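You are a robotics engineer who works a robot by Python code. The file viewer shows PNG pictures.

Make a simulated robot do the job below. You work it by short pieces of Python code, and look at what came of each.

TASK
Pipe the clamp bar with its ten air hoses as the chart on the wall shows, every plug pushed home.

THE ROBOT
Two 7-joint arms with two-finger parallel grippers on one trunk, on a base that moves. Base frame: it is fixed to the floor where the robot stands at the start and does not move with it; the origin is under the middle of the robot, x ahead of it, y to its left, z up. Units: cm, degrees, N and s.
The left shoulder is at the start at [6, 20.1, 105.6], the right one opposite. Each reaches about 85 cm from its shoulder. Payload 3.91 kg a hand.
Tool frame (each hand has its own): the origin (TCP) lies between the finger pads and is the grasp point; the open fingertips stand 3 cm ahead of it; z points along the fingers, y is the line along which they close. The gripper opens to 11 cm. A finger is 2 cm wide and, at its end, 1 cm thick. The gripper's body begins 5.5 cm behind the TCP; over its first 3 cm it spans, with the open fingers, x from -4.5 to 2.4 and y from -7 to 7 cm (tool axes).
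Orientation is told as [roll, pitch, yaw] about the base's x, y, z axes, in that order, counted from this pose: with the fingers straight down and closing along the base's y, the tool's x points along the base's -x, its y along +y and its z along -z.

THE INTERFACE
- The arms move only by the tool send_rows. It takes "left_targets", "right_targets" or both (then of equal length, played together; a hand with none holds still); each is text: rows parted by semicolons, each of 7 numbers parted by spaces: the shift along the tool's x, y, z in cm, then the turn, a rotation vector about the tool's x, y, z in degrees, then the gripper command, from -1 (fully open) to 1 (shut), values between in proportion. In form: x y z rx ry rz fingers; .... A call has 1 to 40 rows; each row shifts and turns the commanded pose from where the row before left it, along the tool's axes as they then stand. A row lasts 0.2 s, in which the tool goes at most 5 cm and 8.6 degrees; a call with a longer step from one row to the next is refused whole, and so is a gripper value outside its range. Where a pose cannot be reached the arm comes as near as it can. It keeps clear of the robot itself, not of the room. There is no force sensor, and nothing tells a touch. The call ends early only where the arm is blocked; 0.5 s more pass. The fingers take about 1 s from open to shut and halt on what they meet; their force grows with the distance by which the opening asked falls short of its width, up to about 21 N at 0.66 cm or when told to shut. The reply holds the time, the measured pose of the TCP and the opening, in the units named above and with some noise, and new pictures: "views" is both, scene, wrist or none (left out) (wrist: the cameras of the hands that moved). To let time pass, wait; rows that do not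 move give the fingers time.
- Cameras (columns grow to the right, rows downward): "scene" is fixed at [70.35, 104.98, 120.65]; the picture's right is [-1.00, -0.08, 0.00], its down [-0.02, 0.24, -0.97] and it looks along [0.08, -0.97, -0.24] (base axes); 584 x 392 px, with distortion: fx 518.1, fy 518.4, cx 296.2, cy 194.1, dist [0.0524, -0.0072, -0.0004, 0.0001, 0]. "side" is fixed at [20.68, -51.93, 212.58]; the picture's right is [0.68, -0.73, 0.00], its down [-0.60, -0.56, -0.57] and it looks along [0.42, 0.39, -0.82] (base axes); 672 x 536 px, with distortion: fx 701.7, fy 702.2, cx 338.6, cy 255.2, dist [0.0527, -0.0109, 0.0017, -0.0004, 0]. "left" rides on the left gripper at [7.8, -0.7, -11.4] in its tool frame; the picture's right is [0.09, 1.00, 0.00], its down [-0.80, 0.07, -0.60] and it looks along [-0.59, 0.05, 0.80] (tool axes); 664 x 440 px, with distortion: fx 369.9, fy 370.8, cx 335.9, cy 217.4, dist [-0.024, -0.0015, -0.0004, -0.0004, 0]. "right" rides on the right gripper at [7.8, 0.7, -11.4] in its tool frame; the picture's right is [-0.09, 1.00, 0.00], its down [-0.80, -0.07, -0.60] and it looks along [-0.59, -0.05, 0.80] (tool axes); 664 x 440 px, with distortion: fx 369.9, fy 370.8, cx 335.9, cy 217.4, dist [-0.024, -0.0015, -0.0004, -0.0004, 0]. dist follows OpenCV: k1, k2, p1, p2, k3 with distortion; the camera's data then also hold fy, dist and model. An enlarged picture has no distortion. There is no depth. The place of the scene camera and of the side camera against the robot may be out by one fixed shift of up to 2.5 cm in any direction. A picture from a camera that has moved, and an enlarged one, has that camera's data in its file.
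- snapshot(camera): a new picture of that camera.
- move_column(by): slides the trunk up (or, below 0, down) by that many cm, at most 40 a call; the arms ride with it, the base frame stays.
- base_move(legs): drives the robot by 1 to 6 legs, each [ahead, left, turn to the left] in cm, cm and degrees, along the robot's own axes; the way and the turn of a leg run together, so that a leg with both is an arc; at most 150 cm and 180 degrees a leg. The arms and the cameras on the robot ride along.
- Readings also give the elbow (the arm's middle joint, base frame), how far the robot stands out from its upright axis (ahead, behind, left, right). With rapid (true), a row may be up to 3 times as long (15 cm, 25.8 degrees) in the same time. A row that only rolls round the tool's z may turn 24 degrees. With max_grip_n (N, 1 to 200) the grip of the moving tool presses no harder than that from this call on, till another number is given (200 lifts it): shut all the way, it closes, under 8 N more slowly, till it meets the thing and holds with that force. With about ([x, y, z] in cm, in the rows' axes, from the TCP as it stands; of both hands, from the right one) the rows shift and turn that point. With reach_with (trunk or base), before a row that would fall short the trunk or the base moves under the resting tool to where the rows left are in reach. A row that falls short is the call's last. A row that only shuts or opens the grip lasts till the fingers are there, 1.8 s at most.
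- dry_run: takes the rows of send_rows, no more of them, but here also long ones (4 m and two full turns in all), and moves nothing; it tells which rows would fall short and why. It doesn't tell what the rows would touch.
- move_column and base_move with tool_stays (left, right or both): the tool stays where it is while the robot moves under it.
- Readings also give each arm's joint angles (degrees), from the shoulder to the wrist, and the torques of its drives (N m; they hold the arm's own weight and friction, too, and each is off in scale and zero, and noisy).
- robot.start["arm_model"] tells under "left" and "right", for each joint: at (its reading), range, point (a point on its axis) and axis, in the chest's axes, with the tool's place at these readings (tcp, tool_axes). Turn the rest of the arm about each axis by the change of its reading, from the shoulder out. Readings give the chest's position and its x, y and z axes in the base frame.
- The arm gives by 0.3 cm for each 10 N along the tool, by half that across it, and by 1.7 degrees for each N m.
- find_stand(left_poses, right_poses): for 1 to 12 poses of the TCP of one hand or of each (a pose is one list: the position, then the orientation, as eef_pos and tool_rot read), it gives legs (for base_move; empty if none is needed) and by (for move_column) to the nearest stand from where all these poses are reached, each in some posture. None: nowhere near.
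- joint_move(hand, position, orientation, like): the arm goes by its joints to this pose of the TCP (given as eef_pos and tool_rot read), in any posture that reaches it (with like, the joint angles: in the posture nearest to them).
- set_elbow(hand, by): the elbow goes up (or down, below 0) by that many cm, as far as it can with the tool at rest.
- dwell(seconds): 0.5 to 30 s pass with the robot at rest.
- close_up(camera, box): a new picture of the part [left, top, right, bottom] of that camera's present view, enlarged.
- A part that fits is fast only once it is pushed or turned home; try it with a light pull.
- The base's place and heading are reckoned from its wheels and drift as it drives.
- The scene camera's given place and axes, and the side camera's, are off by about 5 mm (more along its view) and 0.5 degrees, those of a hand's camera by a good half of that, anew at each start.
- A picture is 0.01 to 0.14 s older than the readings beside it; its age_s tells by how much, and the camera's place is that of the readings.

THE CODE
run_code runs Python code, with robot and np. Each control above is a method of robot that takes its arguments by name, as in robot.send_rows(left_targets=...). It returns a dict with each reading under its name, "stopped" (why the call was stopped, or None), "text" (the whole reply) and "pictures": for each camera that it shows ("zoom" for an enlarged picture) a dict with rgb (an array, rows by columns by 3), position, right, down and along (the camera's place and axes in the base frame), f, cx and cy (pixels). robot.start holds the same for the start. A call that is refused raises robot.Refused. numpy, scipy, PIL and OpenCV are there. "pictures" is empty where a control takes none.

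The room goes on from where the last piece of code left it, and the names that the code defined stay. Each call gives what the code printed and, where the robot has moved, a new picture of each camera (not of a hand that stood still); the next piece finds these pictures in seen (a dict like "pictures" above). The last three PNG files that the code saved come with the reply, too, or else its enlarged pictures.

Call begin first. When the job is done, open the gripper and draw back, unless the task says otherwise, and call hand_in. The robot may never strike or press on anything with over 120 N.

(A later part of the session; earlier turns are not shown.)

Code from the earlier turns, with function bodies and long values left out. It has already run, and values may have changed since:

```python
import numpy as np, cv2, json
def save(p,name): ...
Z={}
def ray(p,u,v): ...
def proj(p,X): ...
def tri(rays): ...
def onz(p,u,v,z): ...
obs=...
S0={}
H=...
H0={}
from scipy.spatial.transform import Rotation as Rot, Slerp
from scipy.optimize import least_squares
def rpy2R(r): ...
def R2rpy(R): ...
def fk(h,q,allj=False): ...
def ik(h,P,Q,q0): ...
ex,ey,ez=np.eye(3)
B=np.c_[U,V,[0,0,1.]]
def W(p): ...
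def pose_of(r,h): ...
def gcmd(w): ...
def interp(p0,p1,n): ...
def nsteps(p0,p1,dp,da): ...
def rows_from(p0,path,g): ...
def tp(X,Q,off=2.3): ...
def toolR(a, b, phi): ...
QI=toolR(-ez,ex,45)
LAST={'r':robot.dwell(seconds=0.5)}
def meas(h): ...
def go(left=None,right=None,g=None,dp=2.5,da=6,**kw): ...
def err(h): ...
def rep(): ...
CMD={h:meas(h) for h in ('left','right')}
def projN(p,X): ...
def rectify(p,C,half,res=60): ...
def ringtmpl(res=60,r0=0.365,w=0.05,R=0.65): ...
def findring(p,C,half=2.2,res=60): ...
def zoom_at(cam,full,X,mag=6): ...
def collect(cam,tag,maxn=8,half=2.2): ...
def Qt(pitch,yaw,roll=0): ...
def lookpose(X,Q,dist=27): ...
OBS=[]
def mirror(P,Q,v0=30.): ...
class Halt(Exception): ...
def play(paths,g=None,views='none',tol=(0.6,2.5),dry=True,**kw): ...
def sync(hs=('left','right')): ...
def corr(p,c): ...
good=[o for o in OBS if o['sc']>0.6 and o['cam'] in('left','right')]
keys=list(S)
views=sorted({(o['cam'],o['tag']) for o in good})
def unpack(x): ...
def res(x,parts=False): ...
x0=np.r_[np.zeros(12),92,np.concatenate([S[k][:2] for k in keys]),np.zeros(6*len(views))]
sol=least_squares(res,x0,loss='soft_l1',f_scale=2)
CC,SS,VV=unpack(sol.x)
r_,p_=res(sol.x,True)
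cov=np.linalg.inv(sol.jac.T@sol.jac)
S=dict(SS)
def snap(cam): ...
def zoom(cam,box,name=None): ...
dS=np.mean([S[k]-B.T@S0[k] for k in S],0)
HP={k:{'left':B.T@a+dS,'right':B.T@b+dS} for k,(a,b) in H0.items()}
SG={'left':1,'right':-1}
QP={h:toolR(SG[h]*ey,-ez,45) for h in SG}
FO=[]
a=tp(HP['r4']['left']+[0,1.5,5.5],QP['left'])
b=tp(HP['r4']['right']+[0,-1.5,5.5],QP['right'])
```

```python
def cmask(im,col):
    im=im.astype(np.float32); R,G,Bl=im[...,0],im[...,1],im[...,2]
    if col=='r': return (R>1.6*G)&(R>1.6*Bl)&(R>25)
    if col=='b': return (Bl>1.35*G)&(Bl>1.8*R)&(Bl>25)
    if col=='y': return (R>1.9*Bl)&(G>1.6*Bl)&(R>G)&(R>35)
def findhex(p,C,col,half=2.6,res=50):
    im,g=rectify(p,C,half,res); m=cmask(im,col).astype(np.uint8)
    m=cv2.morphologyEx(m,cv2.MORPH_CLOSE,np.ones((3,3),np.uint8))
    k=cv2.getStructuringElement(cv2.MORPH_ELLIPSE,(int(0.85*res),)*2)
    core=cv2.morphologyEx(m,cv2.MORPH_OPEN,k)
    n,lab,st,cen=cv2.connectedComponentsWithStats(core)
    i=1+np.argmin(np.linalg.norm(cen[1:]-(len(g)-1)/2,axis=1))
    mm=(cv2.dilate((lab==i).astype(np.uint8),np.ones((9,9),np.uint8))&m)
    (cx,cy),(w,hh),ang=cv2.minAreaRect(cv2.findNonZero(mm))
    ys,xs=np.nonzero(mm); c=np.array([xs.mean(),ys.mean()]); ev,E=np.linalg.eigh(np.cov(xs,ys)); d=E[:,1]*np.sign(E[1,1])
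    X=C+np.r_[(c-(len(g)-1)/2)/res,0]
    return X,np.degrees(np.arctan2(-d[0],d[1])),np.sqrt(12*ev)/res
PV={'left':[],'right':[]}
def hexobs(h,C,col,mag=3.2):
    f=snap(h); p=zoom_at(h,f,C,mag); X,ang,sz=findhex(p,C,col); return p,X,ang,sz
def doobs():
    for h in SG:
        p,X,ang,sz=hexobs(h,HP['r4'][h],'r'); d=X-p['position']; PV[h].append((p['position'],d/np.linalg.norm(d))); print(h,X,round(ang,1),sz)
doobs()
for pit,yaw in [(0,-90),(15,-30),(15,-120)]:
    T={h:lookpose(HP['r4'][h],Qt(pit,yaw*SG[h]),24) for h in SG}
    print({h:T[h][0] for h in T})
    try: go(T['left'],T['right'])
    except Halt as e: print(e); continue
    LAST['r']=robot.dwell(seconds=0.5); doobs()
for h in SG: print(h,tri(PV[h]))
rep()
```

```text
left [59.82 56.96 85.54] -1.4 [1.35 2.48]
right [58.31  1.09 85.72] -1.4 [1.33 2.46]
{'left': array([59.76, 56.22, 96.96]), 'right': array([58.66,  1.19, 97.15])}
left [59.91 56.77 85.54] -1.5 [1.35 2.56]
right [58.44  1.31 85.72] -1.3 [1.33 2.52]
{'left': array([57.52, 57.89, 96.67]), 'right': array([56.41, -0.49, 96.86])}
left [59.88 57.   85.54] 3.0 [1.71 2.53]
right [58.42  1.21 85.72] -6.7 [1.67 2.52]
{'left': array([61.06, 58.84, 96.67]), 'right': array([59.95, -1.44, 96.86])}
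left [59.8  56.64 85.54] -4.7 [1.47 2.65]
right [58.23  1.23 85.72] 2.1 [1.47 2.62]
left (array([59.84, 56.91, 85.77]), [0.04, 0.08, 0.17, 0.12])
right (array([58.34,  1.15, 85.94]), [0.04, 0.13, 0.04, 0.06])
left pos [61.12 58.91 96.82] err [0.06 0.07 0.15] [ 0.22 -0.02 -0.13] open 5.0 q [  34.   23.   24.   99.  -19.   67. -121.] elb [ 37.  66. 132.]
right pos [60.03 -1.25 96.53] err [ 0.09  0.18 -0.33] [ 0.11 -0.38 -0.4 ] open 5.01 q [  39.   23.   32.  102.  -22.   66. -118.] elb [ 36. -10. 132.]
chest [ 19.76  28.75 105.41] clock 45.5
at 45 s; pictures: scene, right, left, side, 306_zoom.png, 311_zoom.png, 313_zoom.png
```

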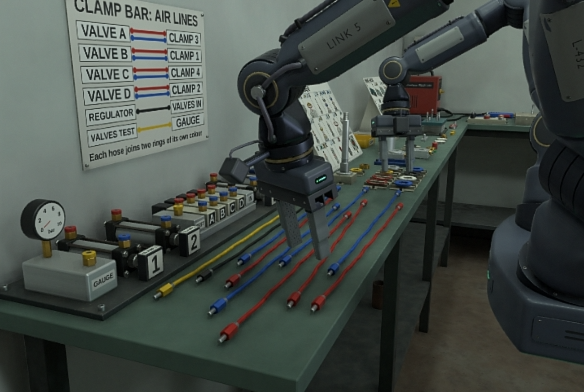

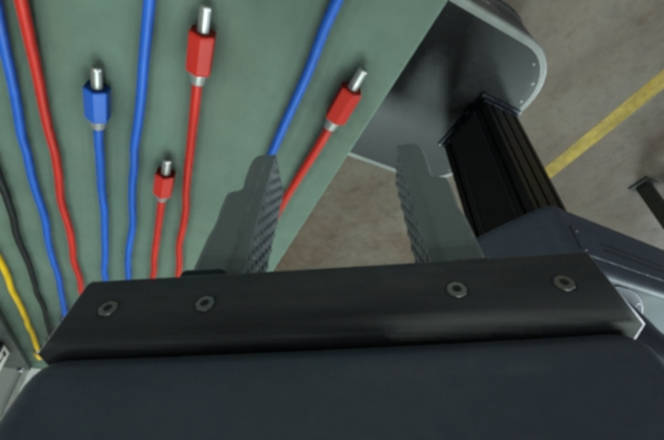

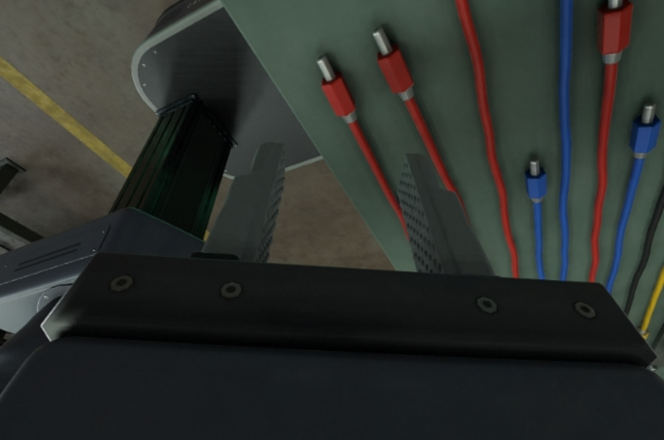

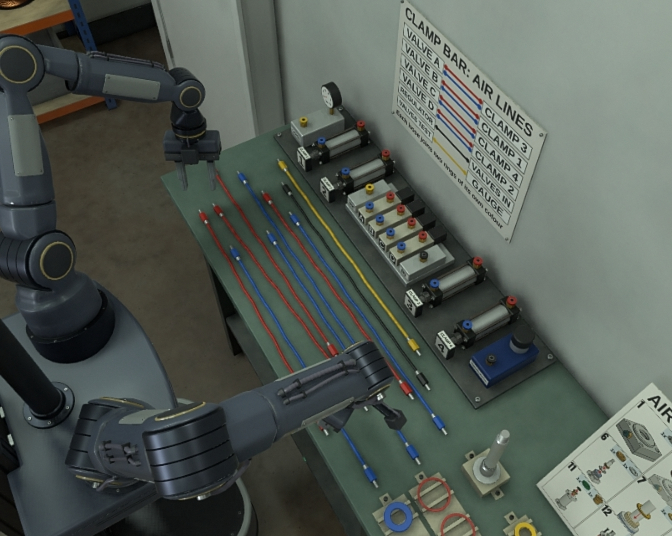

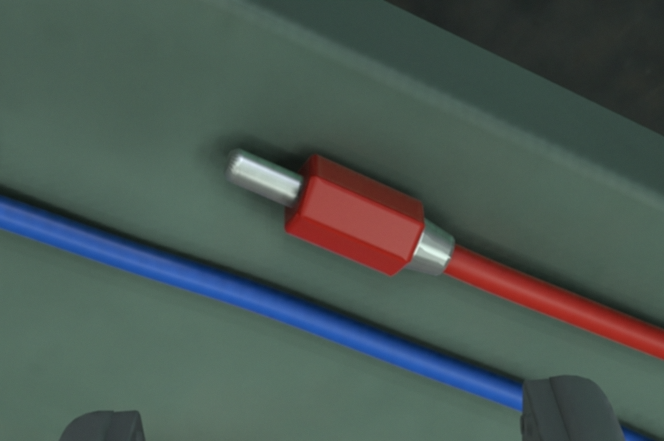

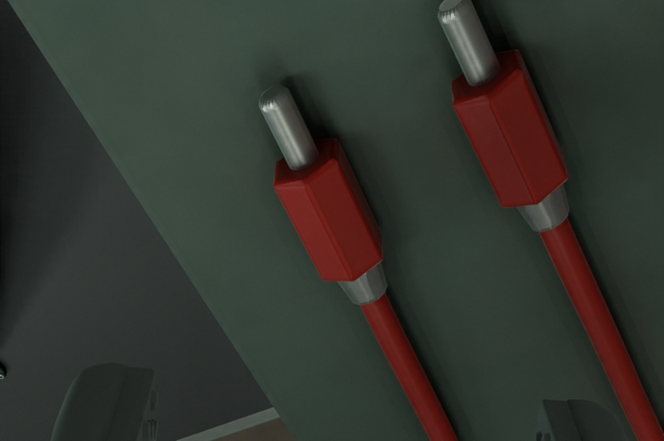

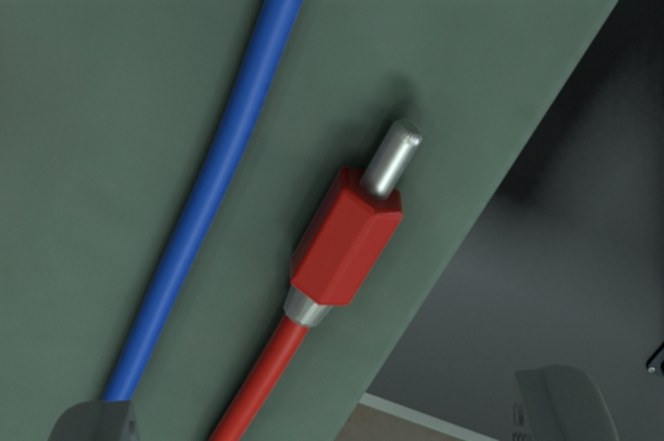

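```python
ZP=85.82
HEXT=np.array([-0.23,0,2.93])   # nominal hex centre in the tool frame
AT=np.array([1,0,1.])/np.sqrt(2); BT=np.array([-1,0,1.])/np.sqrt(2)
def hp(X,Q,loc=HEXT): return (np.array(X,float)-Q@loc,Q)
def mv(T,g=None,fix=0,**kw):
    sync(T.keys()); r=go(T.get('left'),T.get('right'),g=g,**kw)
    for i in range(fix):
        bad={h:T[h] for h in T if np.linalg.norm(meas(h)[0]-T[h][0])>0.05 or np.degrees(Rot.from_matrix(meas(h)[1]@T[h][1].T).magnitude())>0.3}
        if not bad: break
        sync(bad.keys()); r=go(bad.get('left'),bad.get('right'),dry=False)
    return r
def Qpick(h,ang): return Rot.from_euler('z',ang,degrees=True).as_matrix()@QP[h]
PL={'left':(np.array([59.84,56.91,ZP]),-1.4),'right':(np.array([58.34,1.12,ZP]),-1.4)}
def pickpose(h,dz=0,back=0):
    X,ang=PL[h]; Q=Qpick(h,ang); return hp(X+[0,0,dz]-back*(Q@AT),Q)
mv({h:pickpose(h,5,1) for h in SG},g={h:gcmd(3.5) for h in SG},fix=1)
for h in SG:
    p,X,ang,sz=hexobs(h,PL[h][0],'r'); print(h,X,ang,sz); PL[h]=(X,ang)
mv({h:pickpose(h,1.5) for h in SG},g={h:gcmd(2.4) for h in SG},fix=2,dp=1.5); rep()
mv({h:pickpose(h,0) for h in SG},fix=1,dp=0.6); rep()
def inhandzoom(h,name=None,mag=4):
    P,Q=meas(h); f=snap(h); p=zoom_at(h,f,P+Q@HEXT,mag)
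    if name: Z[name]=p; save(p,name+'.png')
    return p
for h in SG: inhandzoom(h,h)
zoom('scene',[280,255,378,321],'a')
```

```text
left [59.87 56.97 85.82] -1.1344456228889606 [1.34 2.45]
right [58.33  1.19 85.82] -1.5833647133213349 [1.32 2.44]
left pos [59.84 55.14 89.66] err [0.   0.08 0.11] [ 0.2   0.07 -0.09] open 2.4 q [ -8.  43.   5. 116. -72.  74. -22.] elb [ 49.  55. 130.]
right pos [58.34  3.18 89.55] err [-0.04  0.08 -0.  ] [0.1  0.07 0.01] open 2.39 q [ -4.  44.  12. 116. -72.  79. -18.] elb [ 49.   1. 129.]
chest [ 19.89  28.68 105.57] clock 51.3
left pos [59.69 55.02 87.99] err [-0.15 -0.04 -0.06] [-0.5   0.22 -0.05] open 2.4 q [ -7.  45.   5. 116. -74.  72. -20.] elb [ 50.  54. 129.]
right pos [58.41  3.03 88.1 ] err [ 0.02 -0.06  0.05] [ 0.09 -0.22 -0.1 ] open 2.39 q [ -4.  46.  12. 116. -74.  78. -16.] elb [ 50.   2. 128.]
chest [ 19.89  28.68 105.57] clock 52.8
at 53 s; pictures: scene, right, left, side, left.png, right.png, a.png
```

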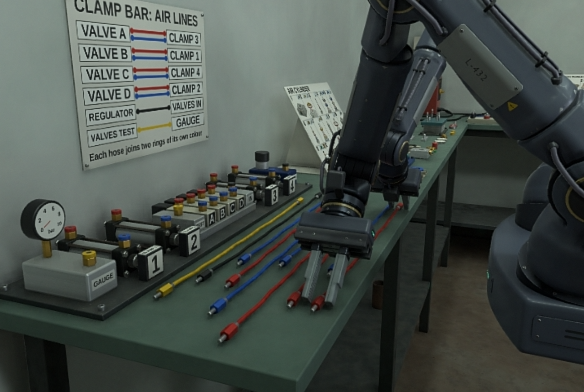

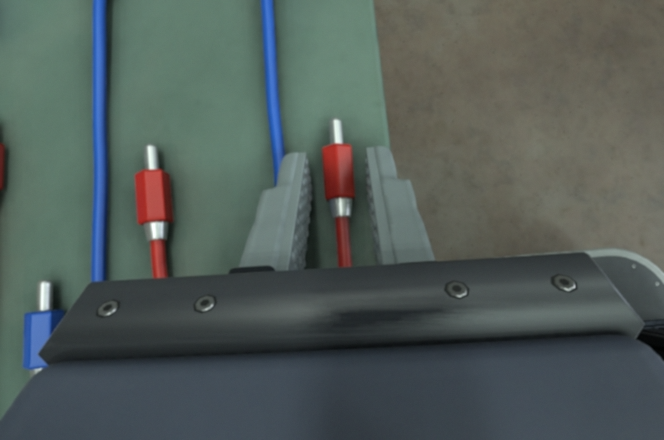

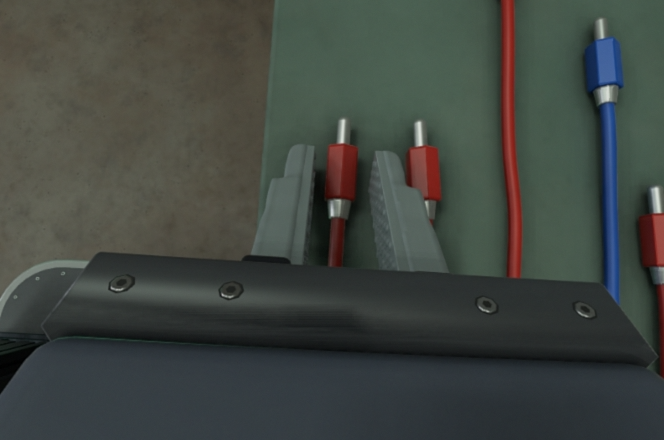

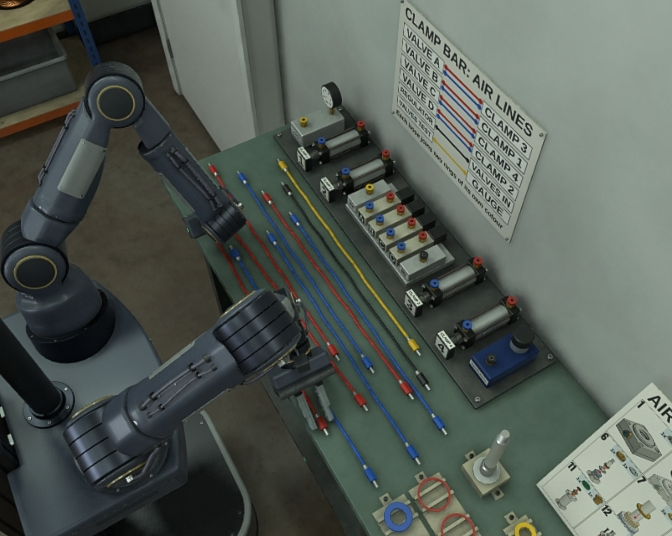

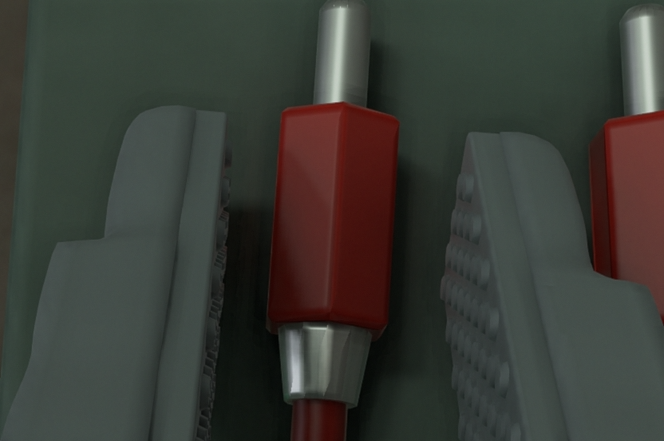

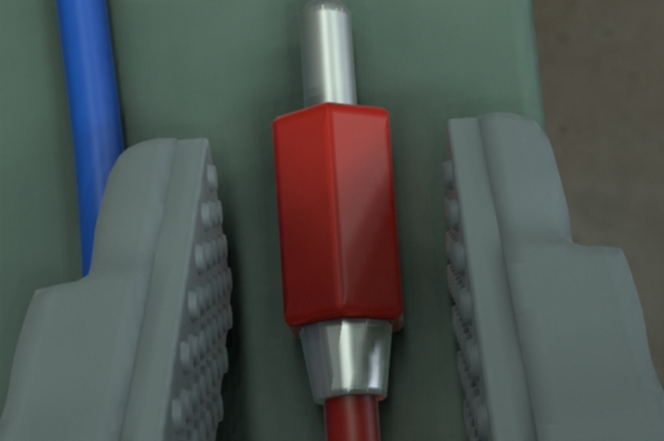

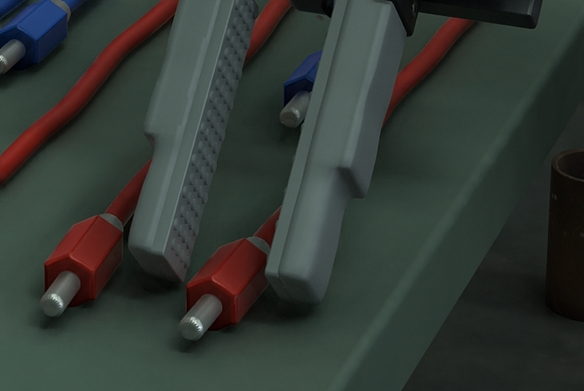

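```python
def grip(g,n=1,**kw):
    return play({h:[CMD[h]]*n for h in g},g=g,dry=False,**kw)
def toolcam(h,p):
    P,Q=meas(h); q=dict(p); q['position']=Q.T@(p['position']-P)
    for k in('right','down','along'): q[k]=Q.T@p[k]
    return q
BOX={'left':[287,105,397,215],'right':[284,105,394,215]}
def ih(h): return toolcam(h,zoom(h,BOX[h]))
def strip(ps,name,crop=None):
    ims=[p['rgb'] if isinstance(p,dict) else p for p in ps]
    if crop: ims=[i[:,crop[0]:crop[1]] for i in ims]
    save(np.hstack(ims),name+'.png')
I0={h:ih(h) for h in SG}; PICK={h:meas(h) for h in SG}
grip({'left':1,'right':1}); LAST['r']=robot.dwell(seconds=0.5); rep()
I1={h:ih(h) for h in SG}
mv({h:(meas(h)[0]+[0,-0.5*SG[h],4],meas(h)[1]) for h in SG},dp=1); rep()
I2={h:ih(h) for h in SG}
for h in SG: strip([I0[h],I1[h],I2[h]],h,(180,480))
```

```text
left pos [59.74 55.08 88.05] err [-0.09  0.02 -0.  ] [-0.49  0.22 -0.15] open 1.35 q [ -7.  45.   4. 116. -74.  72. -20.] elb [ 50.  54. 129.]
right pos [58.41  2.99 88.14] err [ 0.02 -0.11  0.09] [ 0.09 -0.22 -0.  ] open 1.37 q [ -4.  46.  12. 116. -74.  78. -16.] elb [ 50.   2. 128.]
chest [ 19.89  28.69 105.58] clock 54.0
left pos [59.76 54.59 92.12] err [0.02 0.02 0.07] [-0.   -0.07  0.13] open 1.35 q [ -8.  39.   8. 116. -70.  77. -25.] elb [ 47.  55. 131.]
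right pos [58.48  3.54 92.06] err [ 0.07  0.05 -0.08] [ 0.    0.07 -0.07] open 1.37 q [ -5.  40.  13. 116. -69.  81. -21.] elb [ 47.   2. 130.]
chest [ 19.88  28.68 105.6 ] clock 55.5
at 55 s; pictures: scene, right, left, side, left.png, right.png
```

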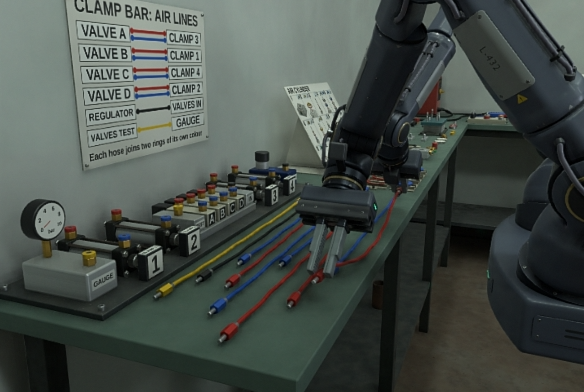

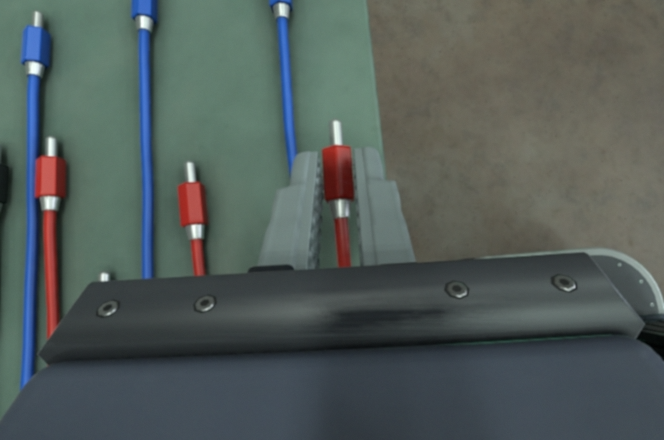

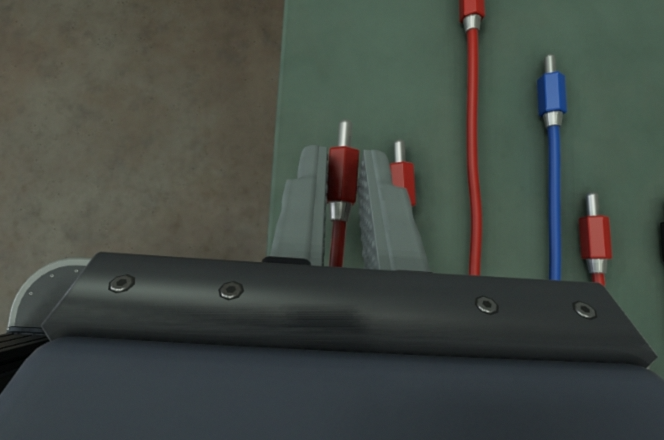

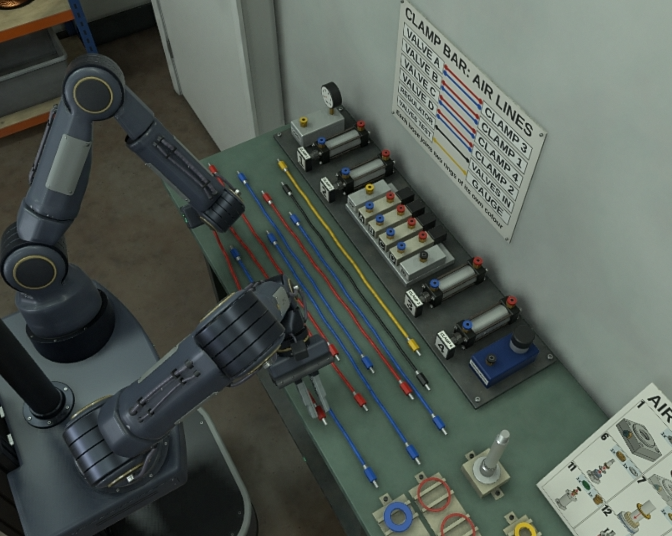

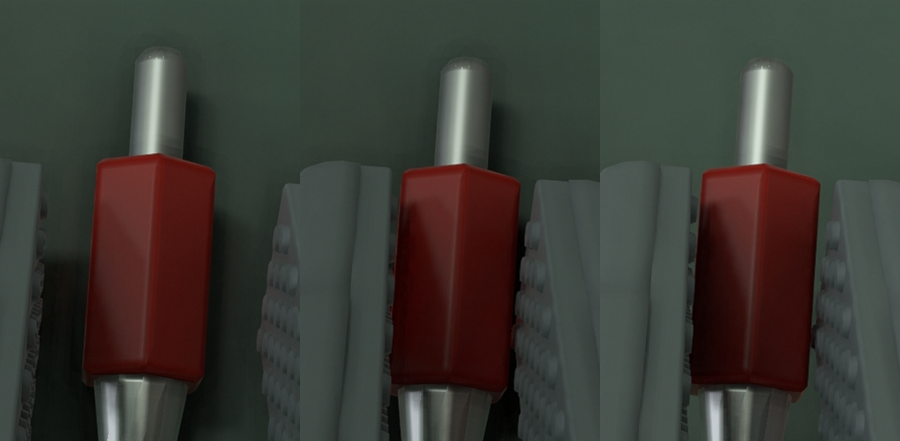

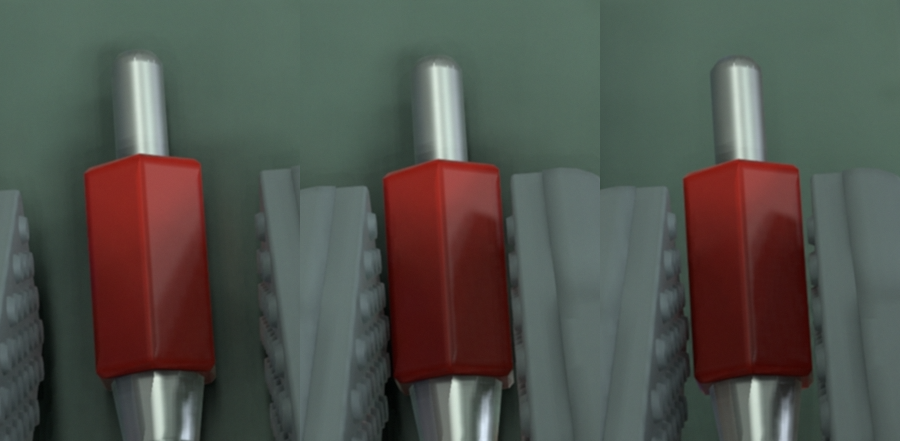

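```python
def Qarch(h,th_,ps):
    t,p=np.radians(th_),np.radians(ps); sg=SG[h]
    a=sg*np.cos(t)*ey-np.sin(t)*ez; b0=-np.sin(t)*sg*ey-np.cos(t)*ez
    return toolR(a,np.cos(p)*b0+np.sin(p)*ex,45)
def chord(th_):
    t=np.radians(max(th_,1e-3)); return 51.0*np.sin(t)/t+4*np.cos(t)
def archpath(C0,C1,t0,t1,n):
    out={h:[] for h in SG}
    for s in np.arange(1,n+1)/n:
        t=t0+(t1-t0)*s; C=np.array(C0,float)*(1-s)+np.array(C1,float)*s
        for h in SG: out[h].append(hp(C+SG[h]*chord(t)/2*ey,Qarch(h,t,t)))
    return out
def hexc(h): P,Q=meas(h); return P+Q@HEXT
print(hexc('left'),hexc('right'),np.linalg.norm(hexc('left')-hexc('right')),chord(0))
C0=np.array([64,29,98.])
mv({h:hp(C0+SG[h]*chord(0)/2*ey,QP[h]) for h in SG},dp=1.5)
sync(); play(archpath(C0,[69,28,99],0,45,12)); rep()
```

```text
[59.79 56.48 89.87] [58.43  1.64 89.82] 54.85966198527616 54.99999999680152
left pos [ 67.44  52.2  101.54] err [0.02 0.06 0.07] [0.02 0.2  0.22] open 1.35 q [  1.  13.  10. 117. -62.  37.  -7.] elb [ 34.  60. 137.]
right pos [ 67.36   4.03 101.61] err [-0.06  0.17  0.14] [-0.21  0.08  0.06] open 1.37 q [  8.  14.  16. 116. -63.  37.  -9.] elb [ 33.  -4. 136.]
chest [ 19.69  28.69 105.61] clock 60.2
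at 60 s; pictures: scene, right, left, side
```

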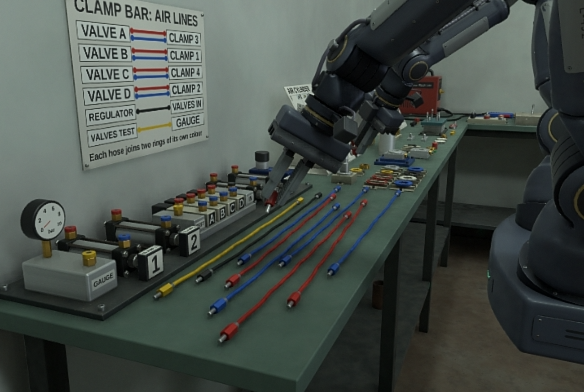

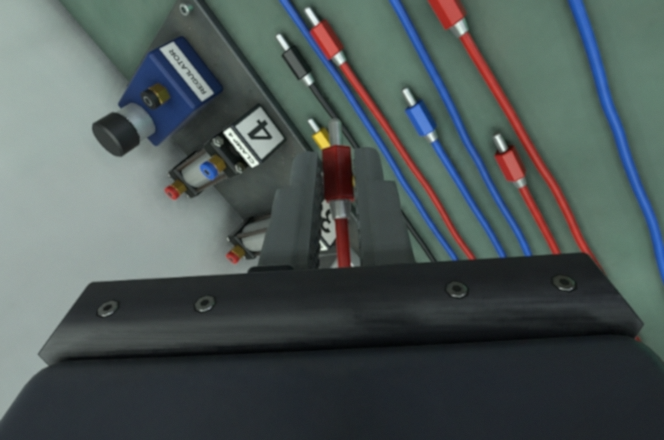

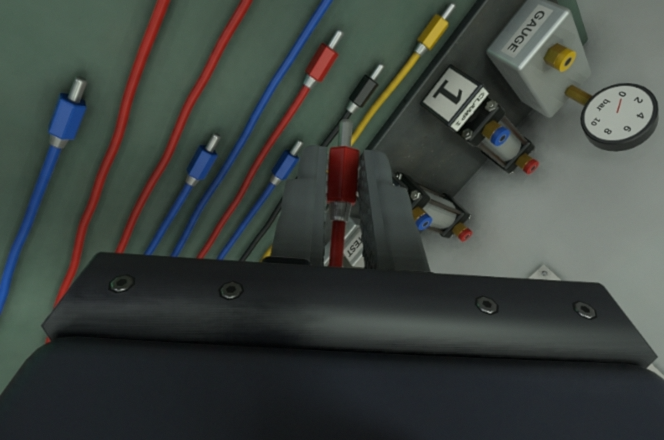

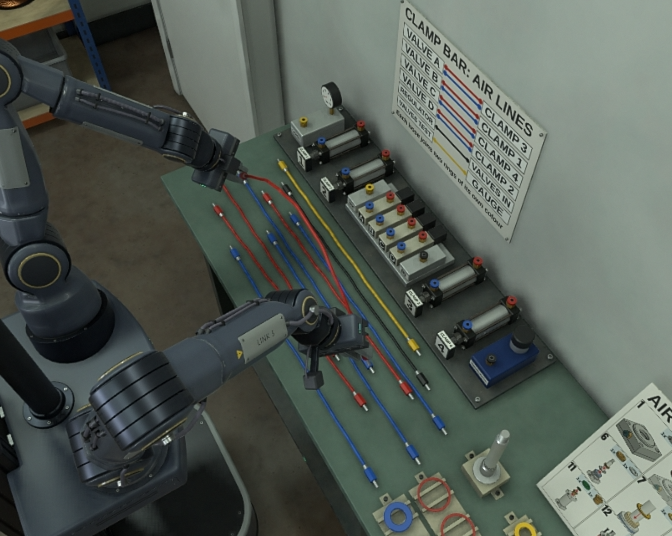

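```python
sync(); play(archpath([69,28,99],[82,27,99],45,90,12)); rep()
I3={h:ih(h) for h in SG}
strip([I2['left'],I3['left'],I2['right'],I3['right']],'a',(180,480))
```

```text
left pos [ 79.71  43.11 100.87] err [-0.05 -0.12 -0.04] [0.07 0.   0.17] open 1.35 q [-10.  31.   3. 102. -86.  24.  79.] elb [ 43.  56. 134.]
right pos [ 79.83  10.55 100.87] err [ 0.06 -0.21 -0.04] [ 0.14 -0.2  -0.16] open 1.37 q [ -1.  30.   9. 102. -86.  23.  74.] elb [ 42.  -1. 133.]
chest [ 19.85  28.65 105.59] clock 64.5
at 65 s; pictures: scene, right, left, side, a.png
```

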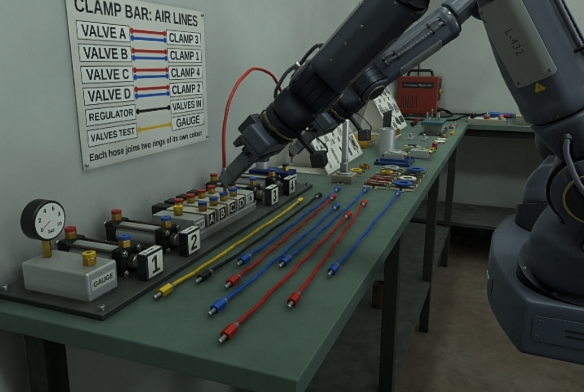

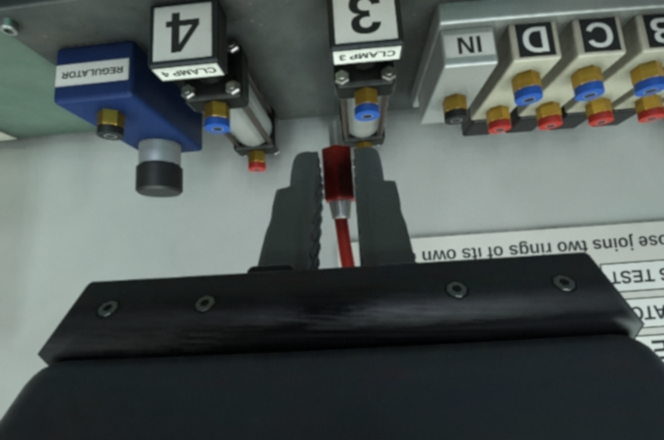

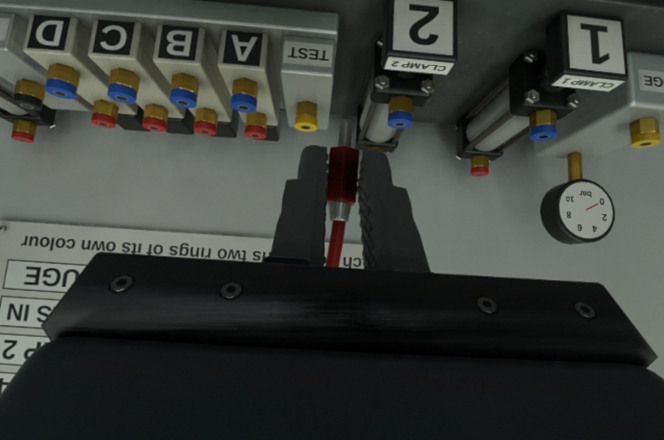

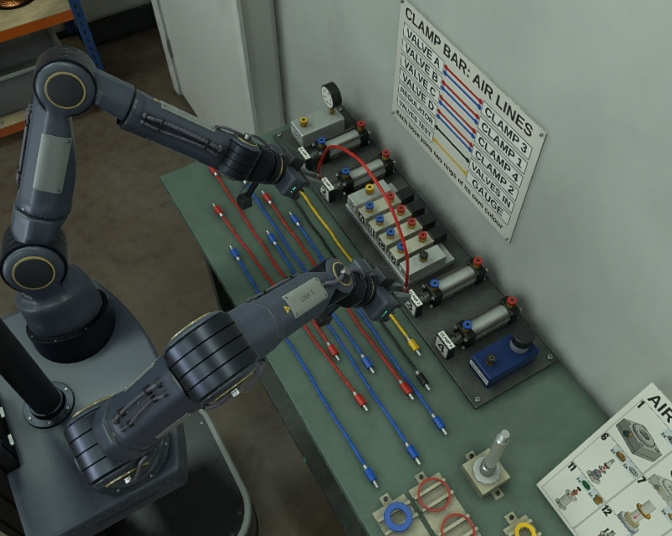

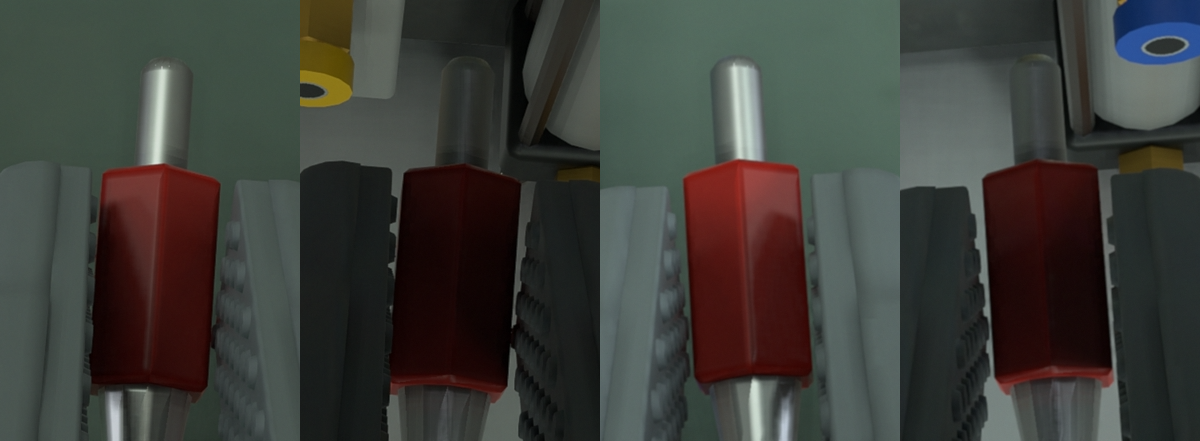

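```python
def onplane(p,uv,n,d):
    o,r=ray(p,*uv); return o+r*(d-o@n)/(r@n)
def stemfit(p,depth,show=None):
    # rectify onto the plug's plane: rows = along the plug (a), columns = tool y
    res=100; aa=np.arange(0,520)/res; yy=(np.arange(241)-120)/res
    X=depth*BT+aa[:,None,None]*AT+yy[None,:,None]*ey
    uv=projN(p,X).astype(np.float32); im=cv2.remap(p['rgb'],uv[...,0],uv[...,1],cv2.INTER_LINEAR)
    return im,aa,yy
ims=[]
for h in SG:
    im,aa,yy=stemfit(I2[h],2.25); m=cmask(im,'r'); 
    rows_=np.nonzero(m.sum(1)>80)[0]; print(h,'hex a',aa[rows_[0]],aa[rows_[-1]])
    for a_ in (1.3,2.0,2.8):
        c=np.nonzero(m[int(a_*100)])[0]; print('  hex y',a_,yy[c[0]],yy[c[-1]],(yy[c[0]]+yy[c[-1]])/2)
    gimg=im.astype(float); nong=(gimg[...,1]-gimg[...,0])/(gimg[...,1]+1)<0.14
    for a_ in (3.6,3.9,4.2,4.3,4.4,4.45,4.5,4.55):
        c=np.nonzero(nong[int(a_*100),70:170])[0]+70
        if len(c): print('  stem y',a_,yy[c[0]],yy[c[-1]],(yy[c[0]]+yy[c[-1]])/2)
    ims.append(im)
strip(ims,'a')
```

```text
left hex a 0.62 3.06
  hex y 1.3 -0.29 0.8 0.255
  hex y 2.0 -0.51 0.8 0.14500000000000002
  hex y 2.8 -0.5 0.81 0.15500000000000003
  stem y 3.6 -0.15 0.45 0.15000000000000002
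  stem y 3.9 -0.14 0.45 0.155
  stem y 4.2 -0.14 0.45 0.155
  stem y 4.3 -0.09 0.4 0.15500000000000003
  stem y 4.4 0.06 0.26 0.16
right hex a 0.76 3.2
  hex y 1.3 -0.71 0.58 -0.065
  hex y 2.0 -0.71 0.58 -0.065
  hex y 2.8 -0.72 0.58 -0.07
  stem y 3.6 -0.31 0.24 -0.035
  stem y 3.9 -0.32 0.24 -0.04000000000000001
  stem y 4.2 -0.3 0.24 -0.03
  stem y 4.3 -0.31 0.23 -0.039999999999999994
  stem y 4.4 -0.28 0.19 -0.04500000000000001
  stem y 4.45 -0.25 0.15 -0.05
  stem y 4.5 -0.18 0.08 -0.049999999999999996
at 65 s; pictures: a.png
```

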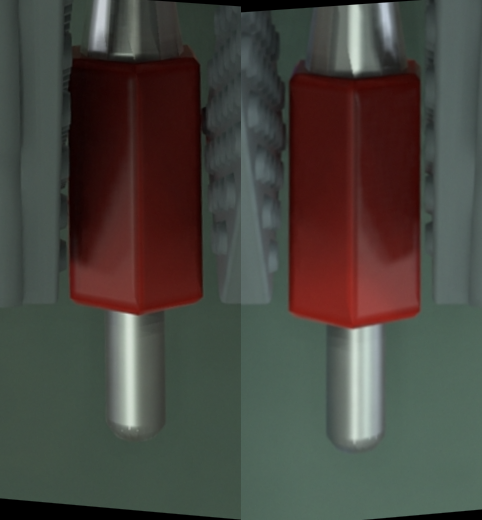

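```python
TIP={'left':2.25*BT+4.35*AT+0.155*ey,'right':2.25*BT+4.47*AT-0.045*ey}
TG={'left':'Ar','right':'3r'}
QQ={h:QI for h in SG}
def tipat(h,dz,d=(0,0)): return hp(S[TG[h]]+[d[0],d[1],dz],QQ[h],TIP[h])
def tip(h): P,Q=meas(h); return P+Q@TIP[h]
mv({h:tipat(h,4) for h in SG},dp=2)
mv({h:tipat(h,0.8) for h in SG},dp=1,fix=2); rep()
BOX2={'left':[287,75,397,185],'right':[284,75,394,185]}
J={}
for h in SG:
    print(h,tip(h)-S[TG[h]]); J[h]=p=zoom(h,BOX2[h]); im=p['rgb'].copy()
    for X,c in ((tip(h),(0,255,0)),(S[TG[h]],(255,255,0))):
        u,v=projN(p,X); cv2.drawMarker(im,(int(round(u)),int(round(v))),c,cv2.MARKER_CROSS,14,1)
    J[h+'m']=im
strip([J['leftm'],J['rightm']],'a',(130,530))
FS=snap('scene')
p=zoom_at('scene',FS,B.T@S0['Ar']+[0,0,1.5]); save(p,'b.png')
FD=snap('side'); p=zoom_at('side',FD,B.T@S0['3r']+[0,0,1.5]); save(p,'c.png')
```

```text
left pos [94.15 36.25 97.33] err [ 0.05 -0.07 -0.08] [-0.   0.2  0.1] open 1.35 q [-10.  58.   9.  63. -69.  33.  56.] elb [ 54.  50. 124.]
right pos [99.87 12.64 97.63] err [-0.13 -0.07  0.1 ] [ 0.14  0.3  -0.16] open 1.37 q [  2.  66.  22.  44. -63.  38.  32.] elb [ 56.   3. 118.]
chest [ 19.75  28.69 105.48] clock 70.5
left [ 0.03 -0.06  0.71]
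right [-0.16 -0.06  0.89]
at 70 s; pictures: scene, right, left, side, a.png, b.png, c.png
```

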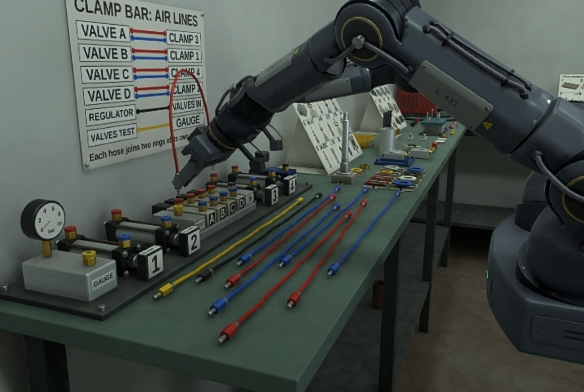

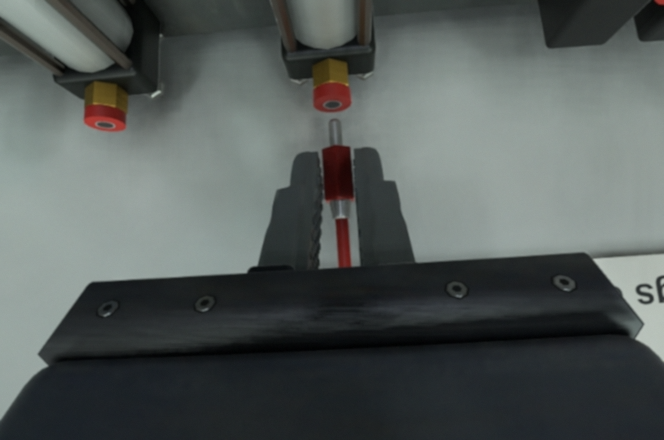

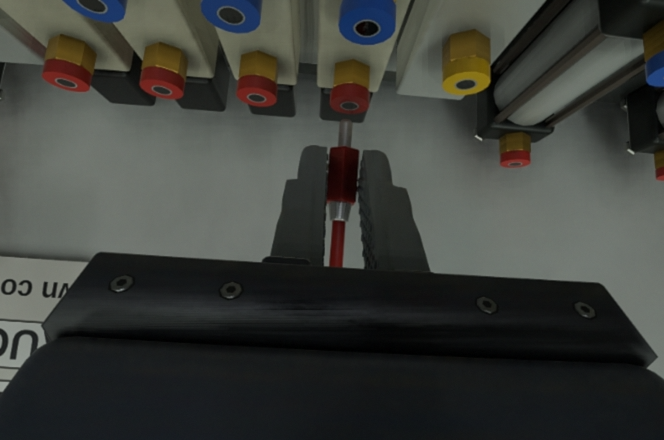

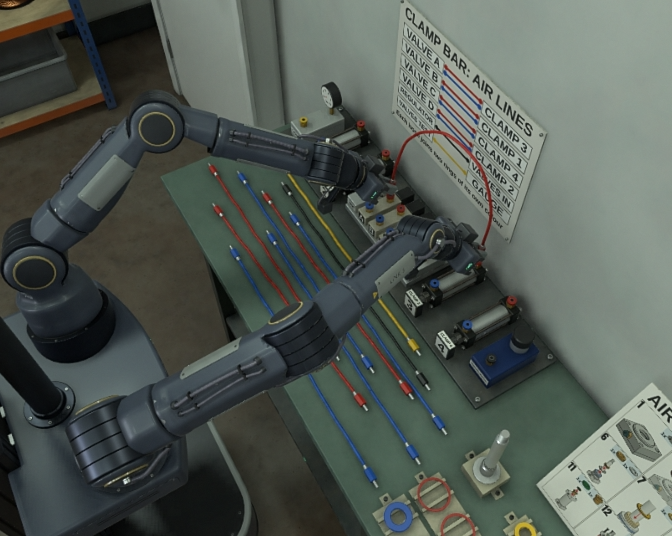

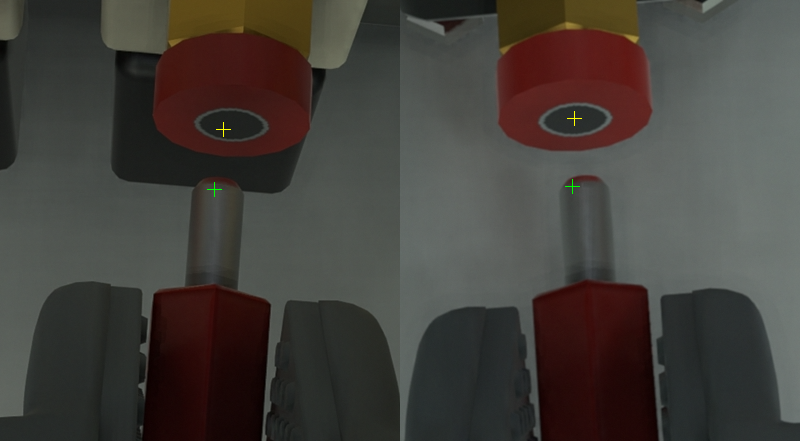

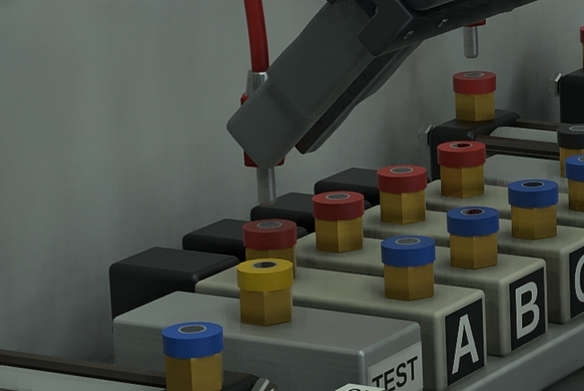

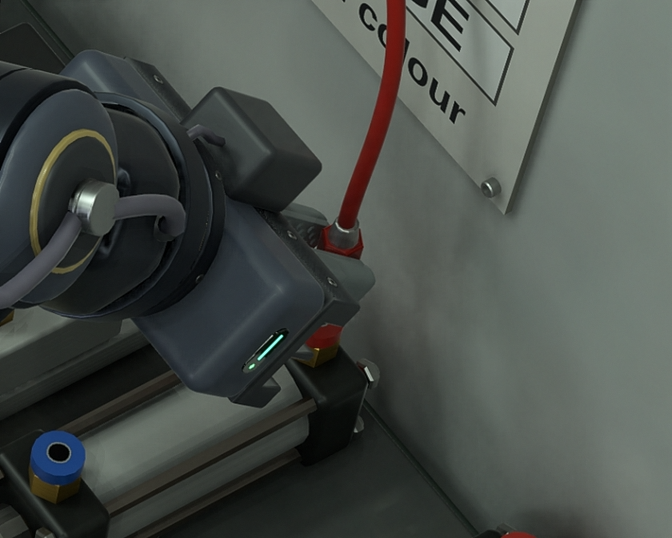

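```python
# fixed camera calibration
def fitcam(obsl):
    def f(c): return np.r_[np.concatenate([(projN(corr(p,c),X)-uv)/s for p,X,uv,s in obsl]),c[:3]/2.0,c[3:]/0.6]
    s=least_squares(f,np.zeros(6),loss='soft_l1'); return s.x,np.abs(s.fun[:-6]).max()
ol=[(W(Z[v[1][0]]),S[k],np.array(v[1][1:],float),1.0) for k,v in obs.items()]
ol+=[(W(Z['s3']),np.array([59.86,56.95,ZP]),np.array([372,255.]),1.5),(W(Z['s3']),np.array([58.34,1.15,ZP]),np.array([541,55.]),1.5)]
c,e=fitcam(ol); print(c,e); CC['scene']=c
ol=[(o['p'],S[o['k']],o['uv'],1.0) for o in FO if o['cam']=='side']
ol+=[(W(Z['d']),np.array([59.86,56.95,ZP]),np.array([115,275.]),1.5),(W(Z['e']),np.array([58.34,1.15,ZP]),np.array([133,297.]),1.5)]
c,e=fitcam(ol); print(c,e); CC['side']=c
FS=snap('scene'); FD=snap('side')
for k,(a,b) in H.items():
    for h,o in(('left',a),('right',b)):
        X,e=tri([ray(corr(W(Z[n]),CC['side' if n in 'de' else 'scene']),u,w) for n,u,w in o]); HP[k][h]=X
    print(k,HP[k])
# hand cameras in the tool frame
TC={}
for h,k in (('left','left'),('right','right')):
    acc=[]
    for r in (robot.start,):
        p=W(r['pictures'][h]); P,Q=pose_of(r,h); acc.append(np.r_[Q.T@(p['position']-P),Q.T@p['right'],Q.T@p['down'],Q.T@p['along']])
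    for i in range(4):
        r=robot.send_rows(**{h+'_targets':'0 0 0 0 0 0 1'},views='wrist'); LAST['r']=r
        p=W(r['pictures'][h]); P,Q=pose_of(r,h); acc.append(np.r_[Q.T@(p['position']-P),Q.T@p['right'],Q.T@p['down'],Q.T@p['along']])
        print(h,tip(h)-S[TG[h]])
    print(np.round(acc,3)); m=np.mean(acc,0)
    TC[h]=corr(dict(position=m[:3],right=m[3:6],down=m[6:9],along=m[9:]),CC[h])
```

```text
[-1.54  1.54 -0.02 -0.39  0.49 -0.41] 1.8565726130357234
[0.5  0.15 1.68 0.32 0.14 0.18] 1.9311267151405975
yel {'left': array([82.34, 61.7 , 85.83]), 'right': array([82.22,  5.86, 85.79])}
blk {'left': array([79.69, 54.65, 86.03]), 'right': array([79.57, -1.18, 85.77])}
b1 {'left': array([77.12, 46.02, 85.91]), 'right': array([77.19, -9.92, 85.68])}
r1 {'left': array([74.66, 54.77, 85.9 ]), 'right': array([75.71, -1.14, 85.8 ])}
b2 {'left': array([72.47, 63.28, 85.79]), 'right': array([72.25,  7.27, 85.82])}
b3 {'left': array([70.25, 43.83, 85.95]), 'right': array([ 69.84, -11.92,  85.8 ])}
r2 {'left': array([67.6 , 68.99, 85.89]), 'right': array([67.83, 13.03, 85.76])}
r3 {'left': array([63.35, 57.23, 85.87]), 'right': array([66.96,  1.45, 85.76])}
b4 {'left': array([61.45, 44.4 , 85.89]), 'right': array([ 61.1 , -11.41,  85.61])}
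r4 {'left': array([59.7 , 57.03, 85.86]), 'right': array([58.33,  1.1 , 85.75])}
left [ 0.02 -0.08  0.71]
left [ 0.03 -0.07  0.72]
left [ 0.03 -0.07  0.72]
left [ 0.03 -0.07  0.72]
[[  7.87  -0.53 -11.4    0.09   1.     0.    -0.8    0.07  -0.59  -0.59   0.05   0.81]
 [  7.78  -0.6  -11.27   0.09   1.    -0.    -0.8    0.07  -0.59  -0.59   0.06   0.81]
 [  7.79  -0.59 -11.26   0.09   1.    -0.    -0.8    0.07  -0.59  -0.59   0.06   0.81]
 [  7.79  -0.59 -11.26   0.09   1.    -0.    -0.8    0.07  -0.59  -0.59   0.06   0.8 ]
 [  7.79  -0.59 -11.26   0.09   1.    -0.    -0.8    0.07  -0.59  -0.59   0.06   0.81]]
right [-0.16 -0.06  0.87]
right [-0.16 -0.06  0.88]
right [-0.16 -0.06  0.87]
right [-0.16 -0.06  0.88]
[[  7.74   0.92 -11.47  -0.09   1.     0.    -0.8   -0.07  -0.6   -0.59  -0.05   0.8 ]
 [  7.77   0.75 -11.26  -0.09   1.     0.    -0.8   -0.07  -0.6   -0.59  -0.05   0.8 ]
 [  7.78   0.75 -11.25  -0.09   1.     0.    -0.8   -0.07  -0.6   -0.59  -0.05   0.8 ]
 [  7.77   0.75 -11.26  -0.09   1.     0.    -0.8   -0.07  -0.6   -0.59  -0.05   0.8 ]
 [  7.78   0.75 -11.25  -0.09   1.     0.    -0.8   -0.07  -0.6   -0.59  -0.05   0.8 ]]
at 73 s; pictures: scene, side
```

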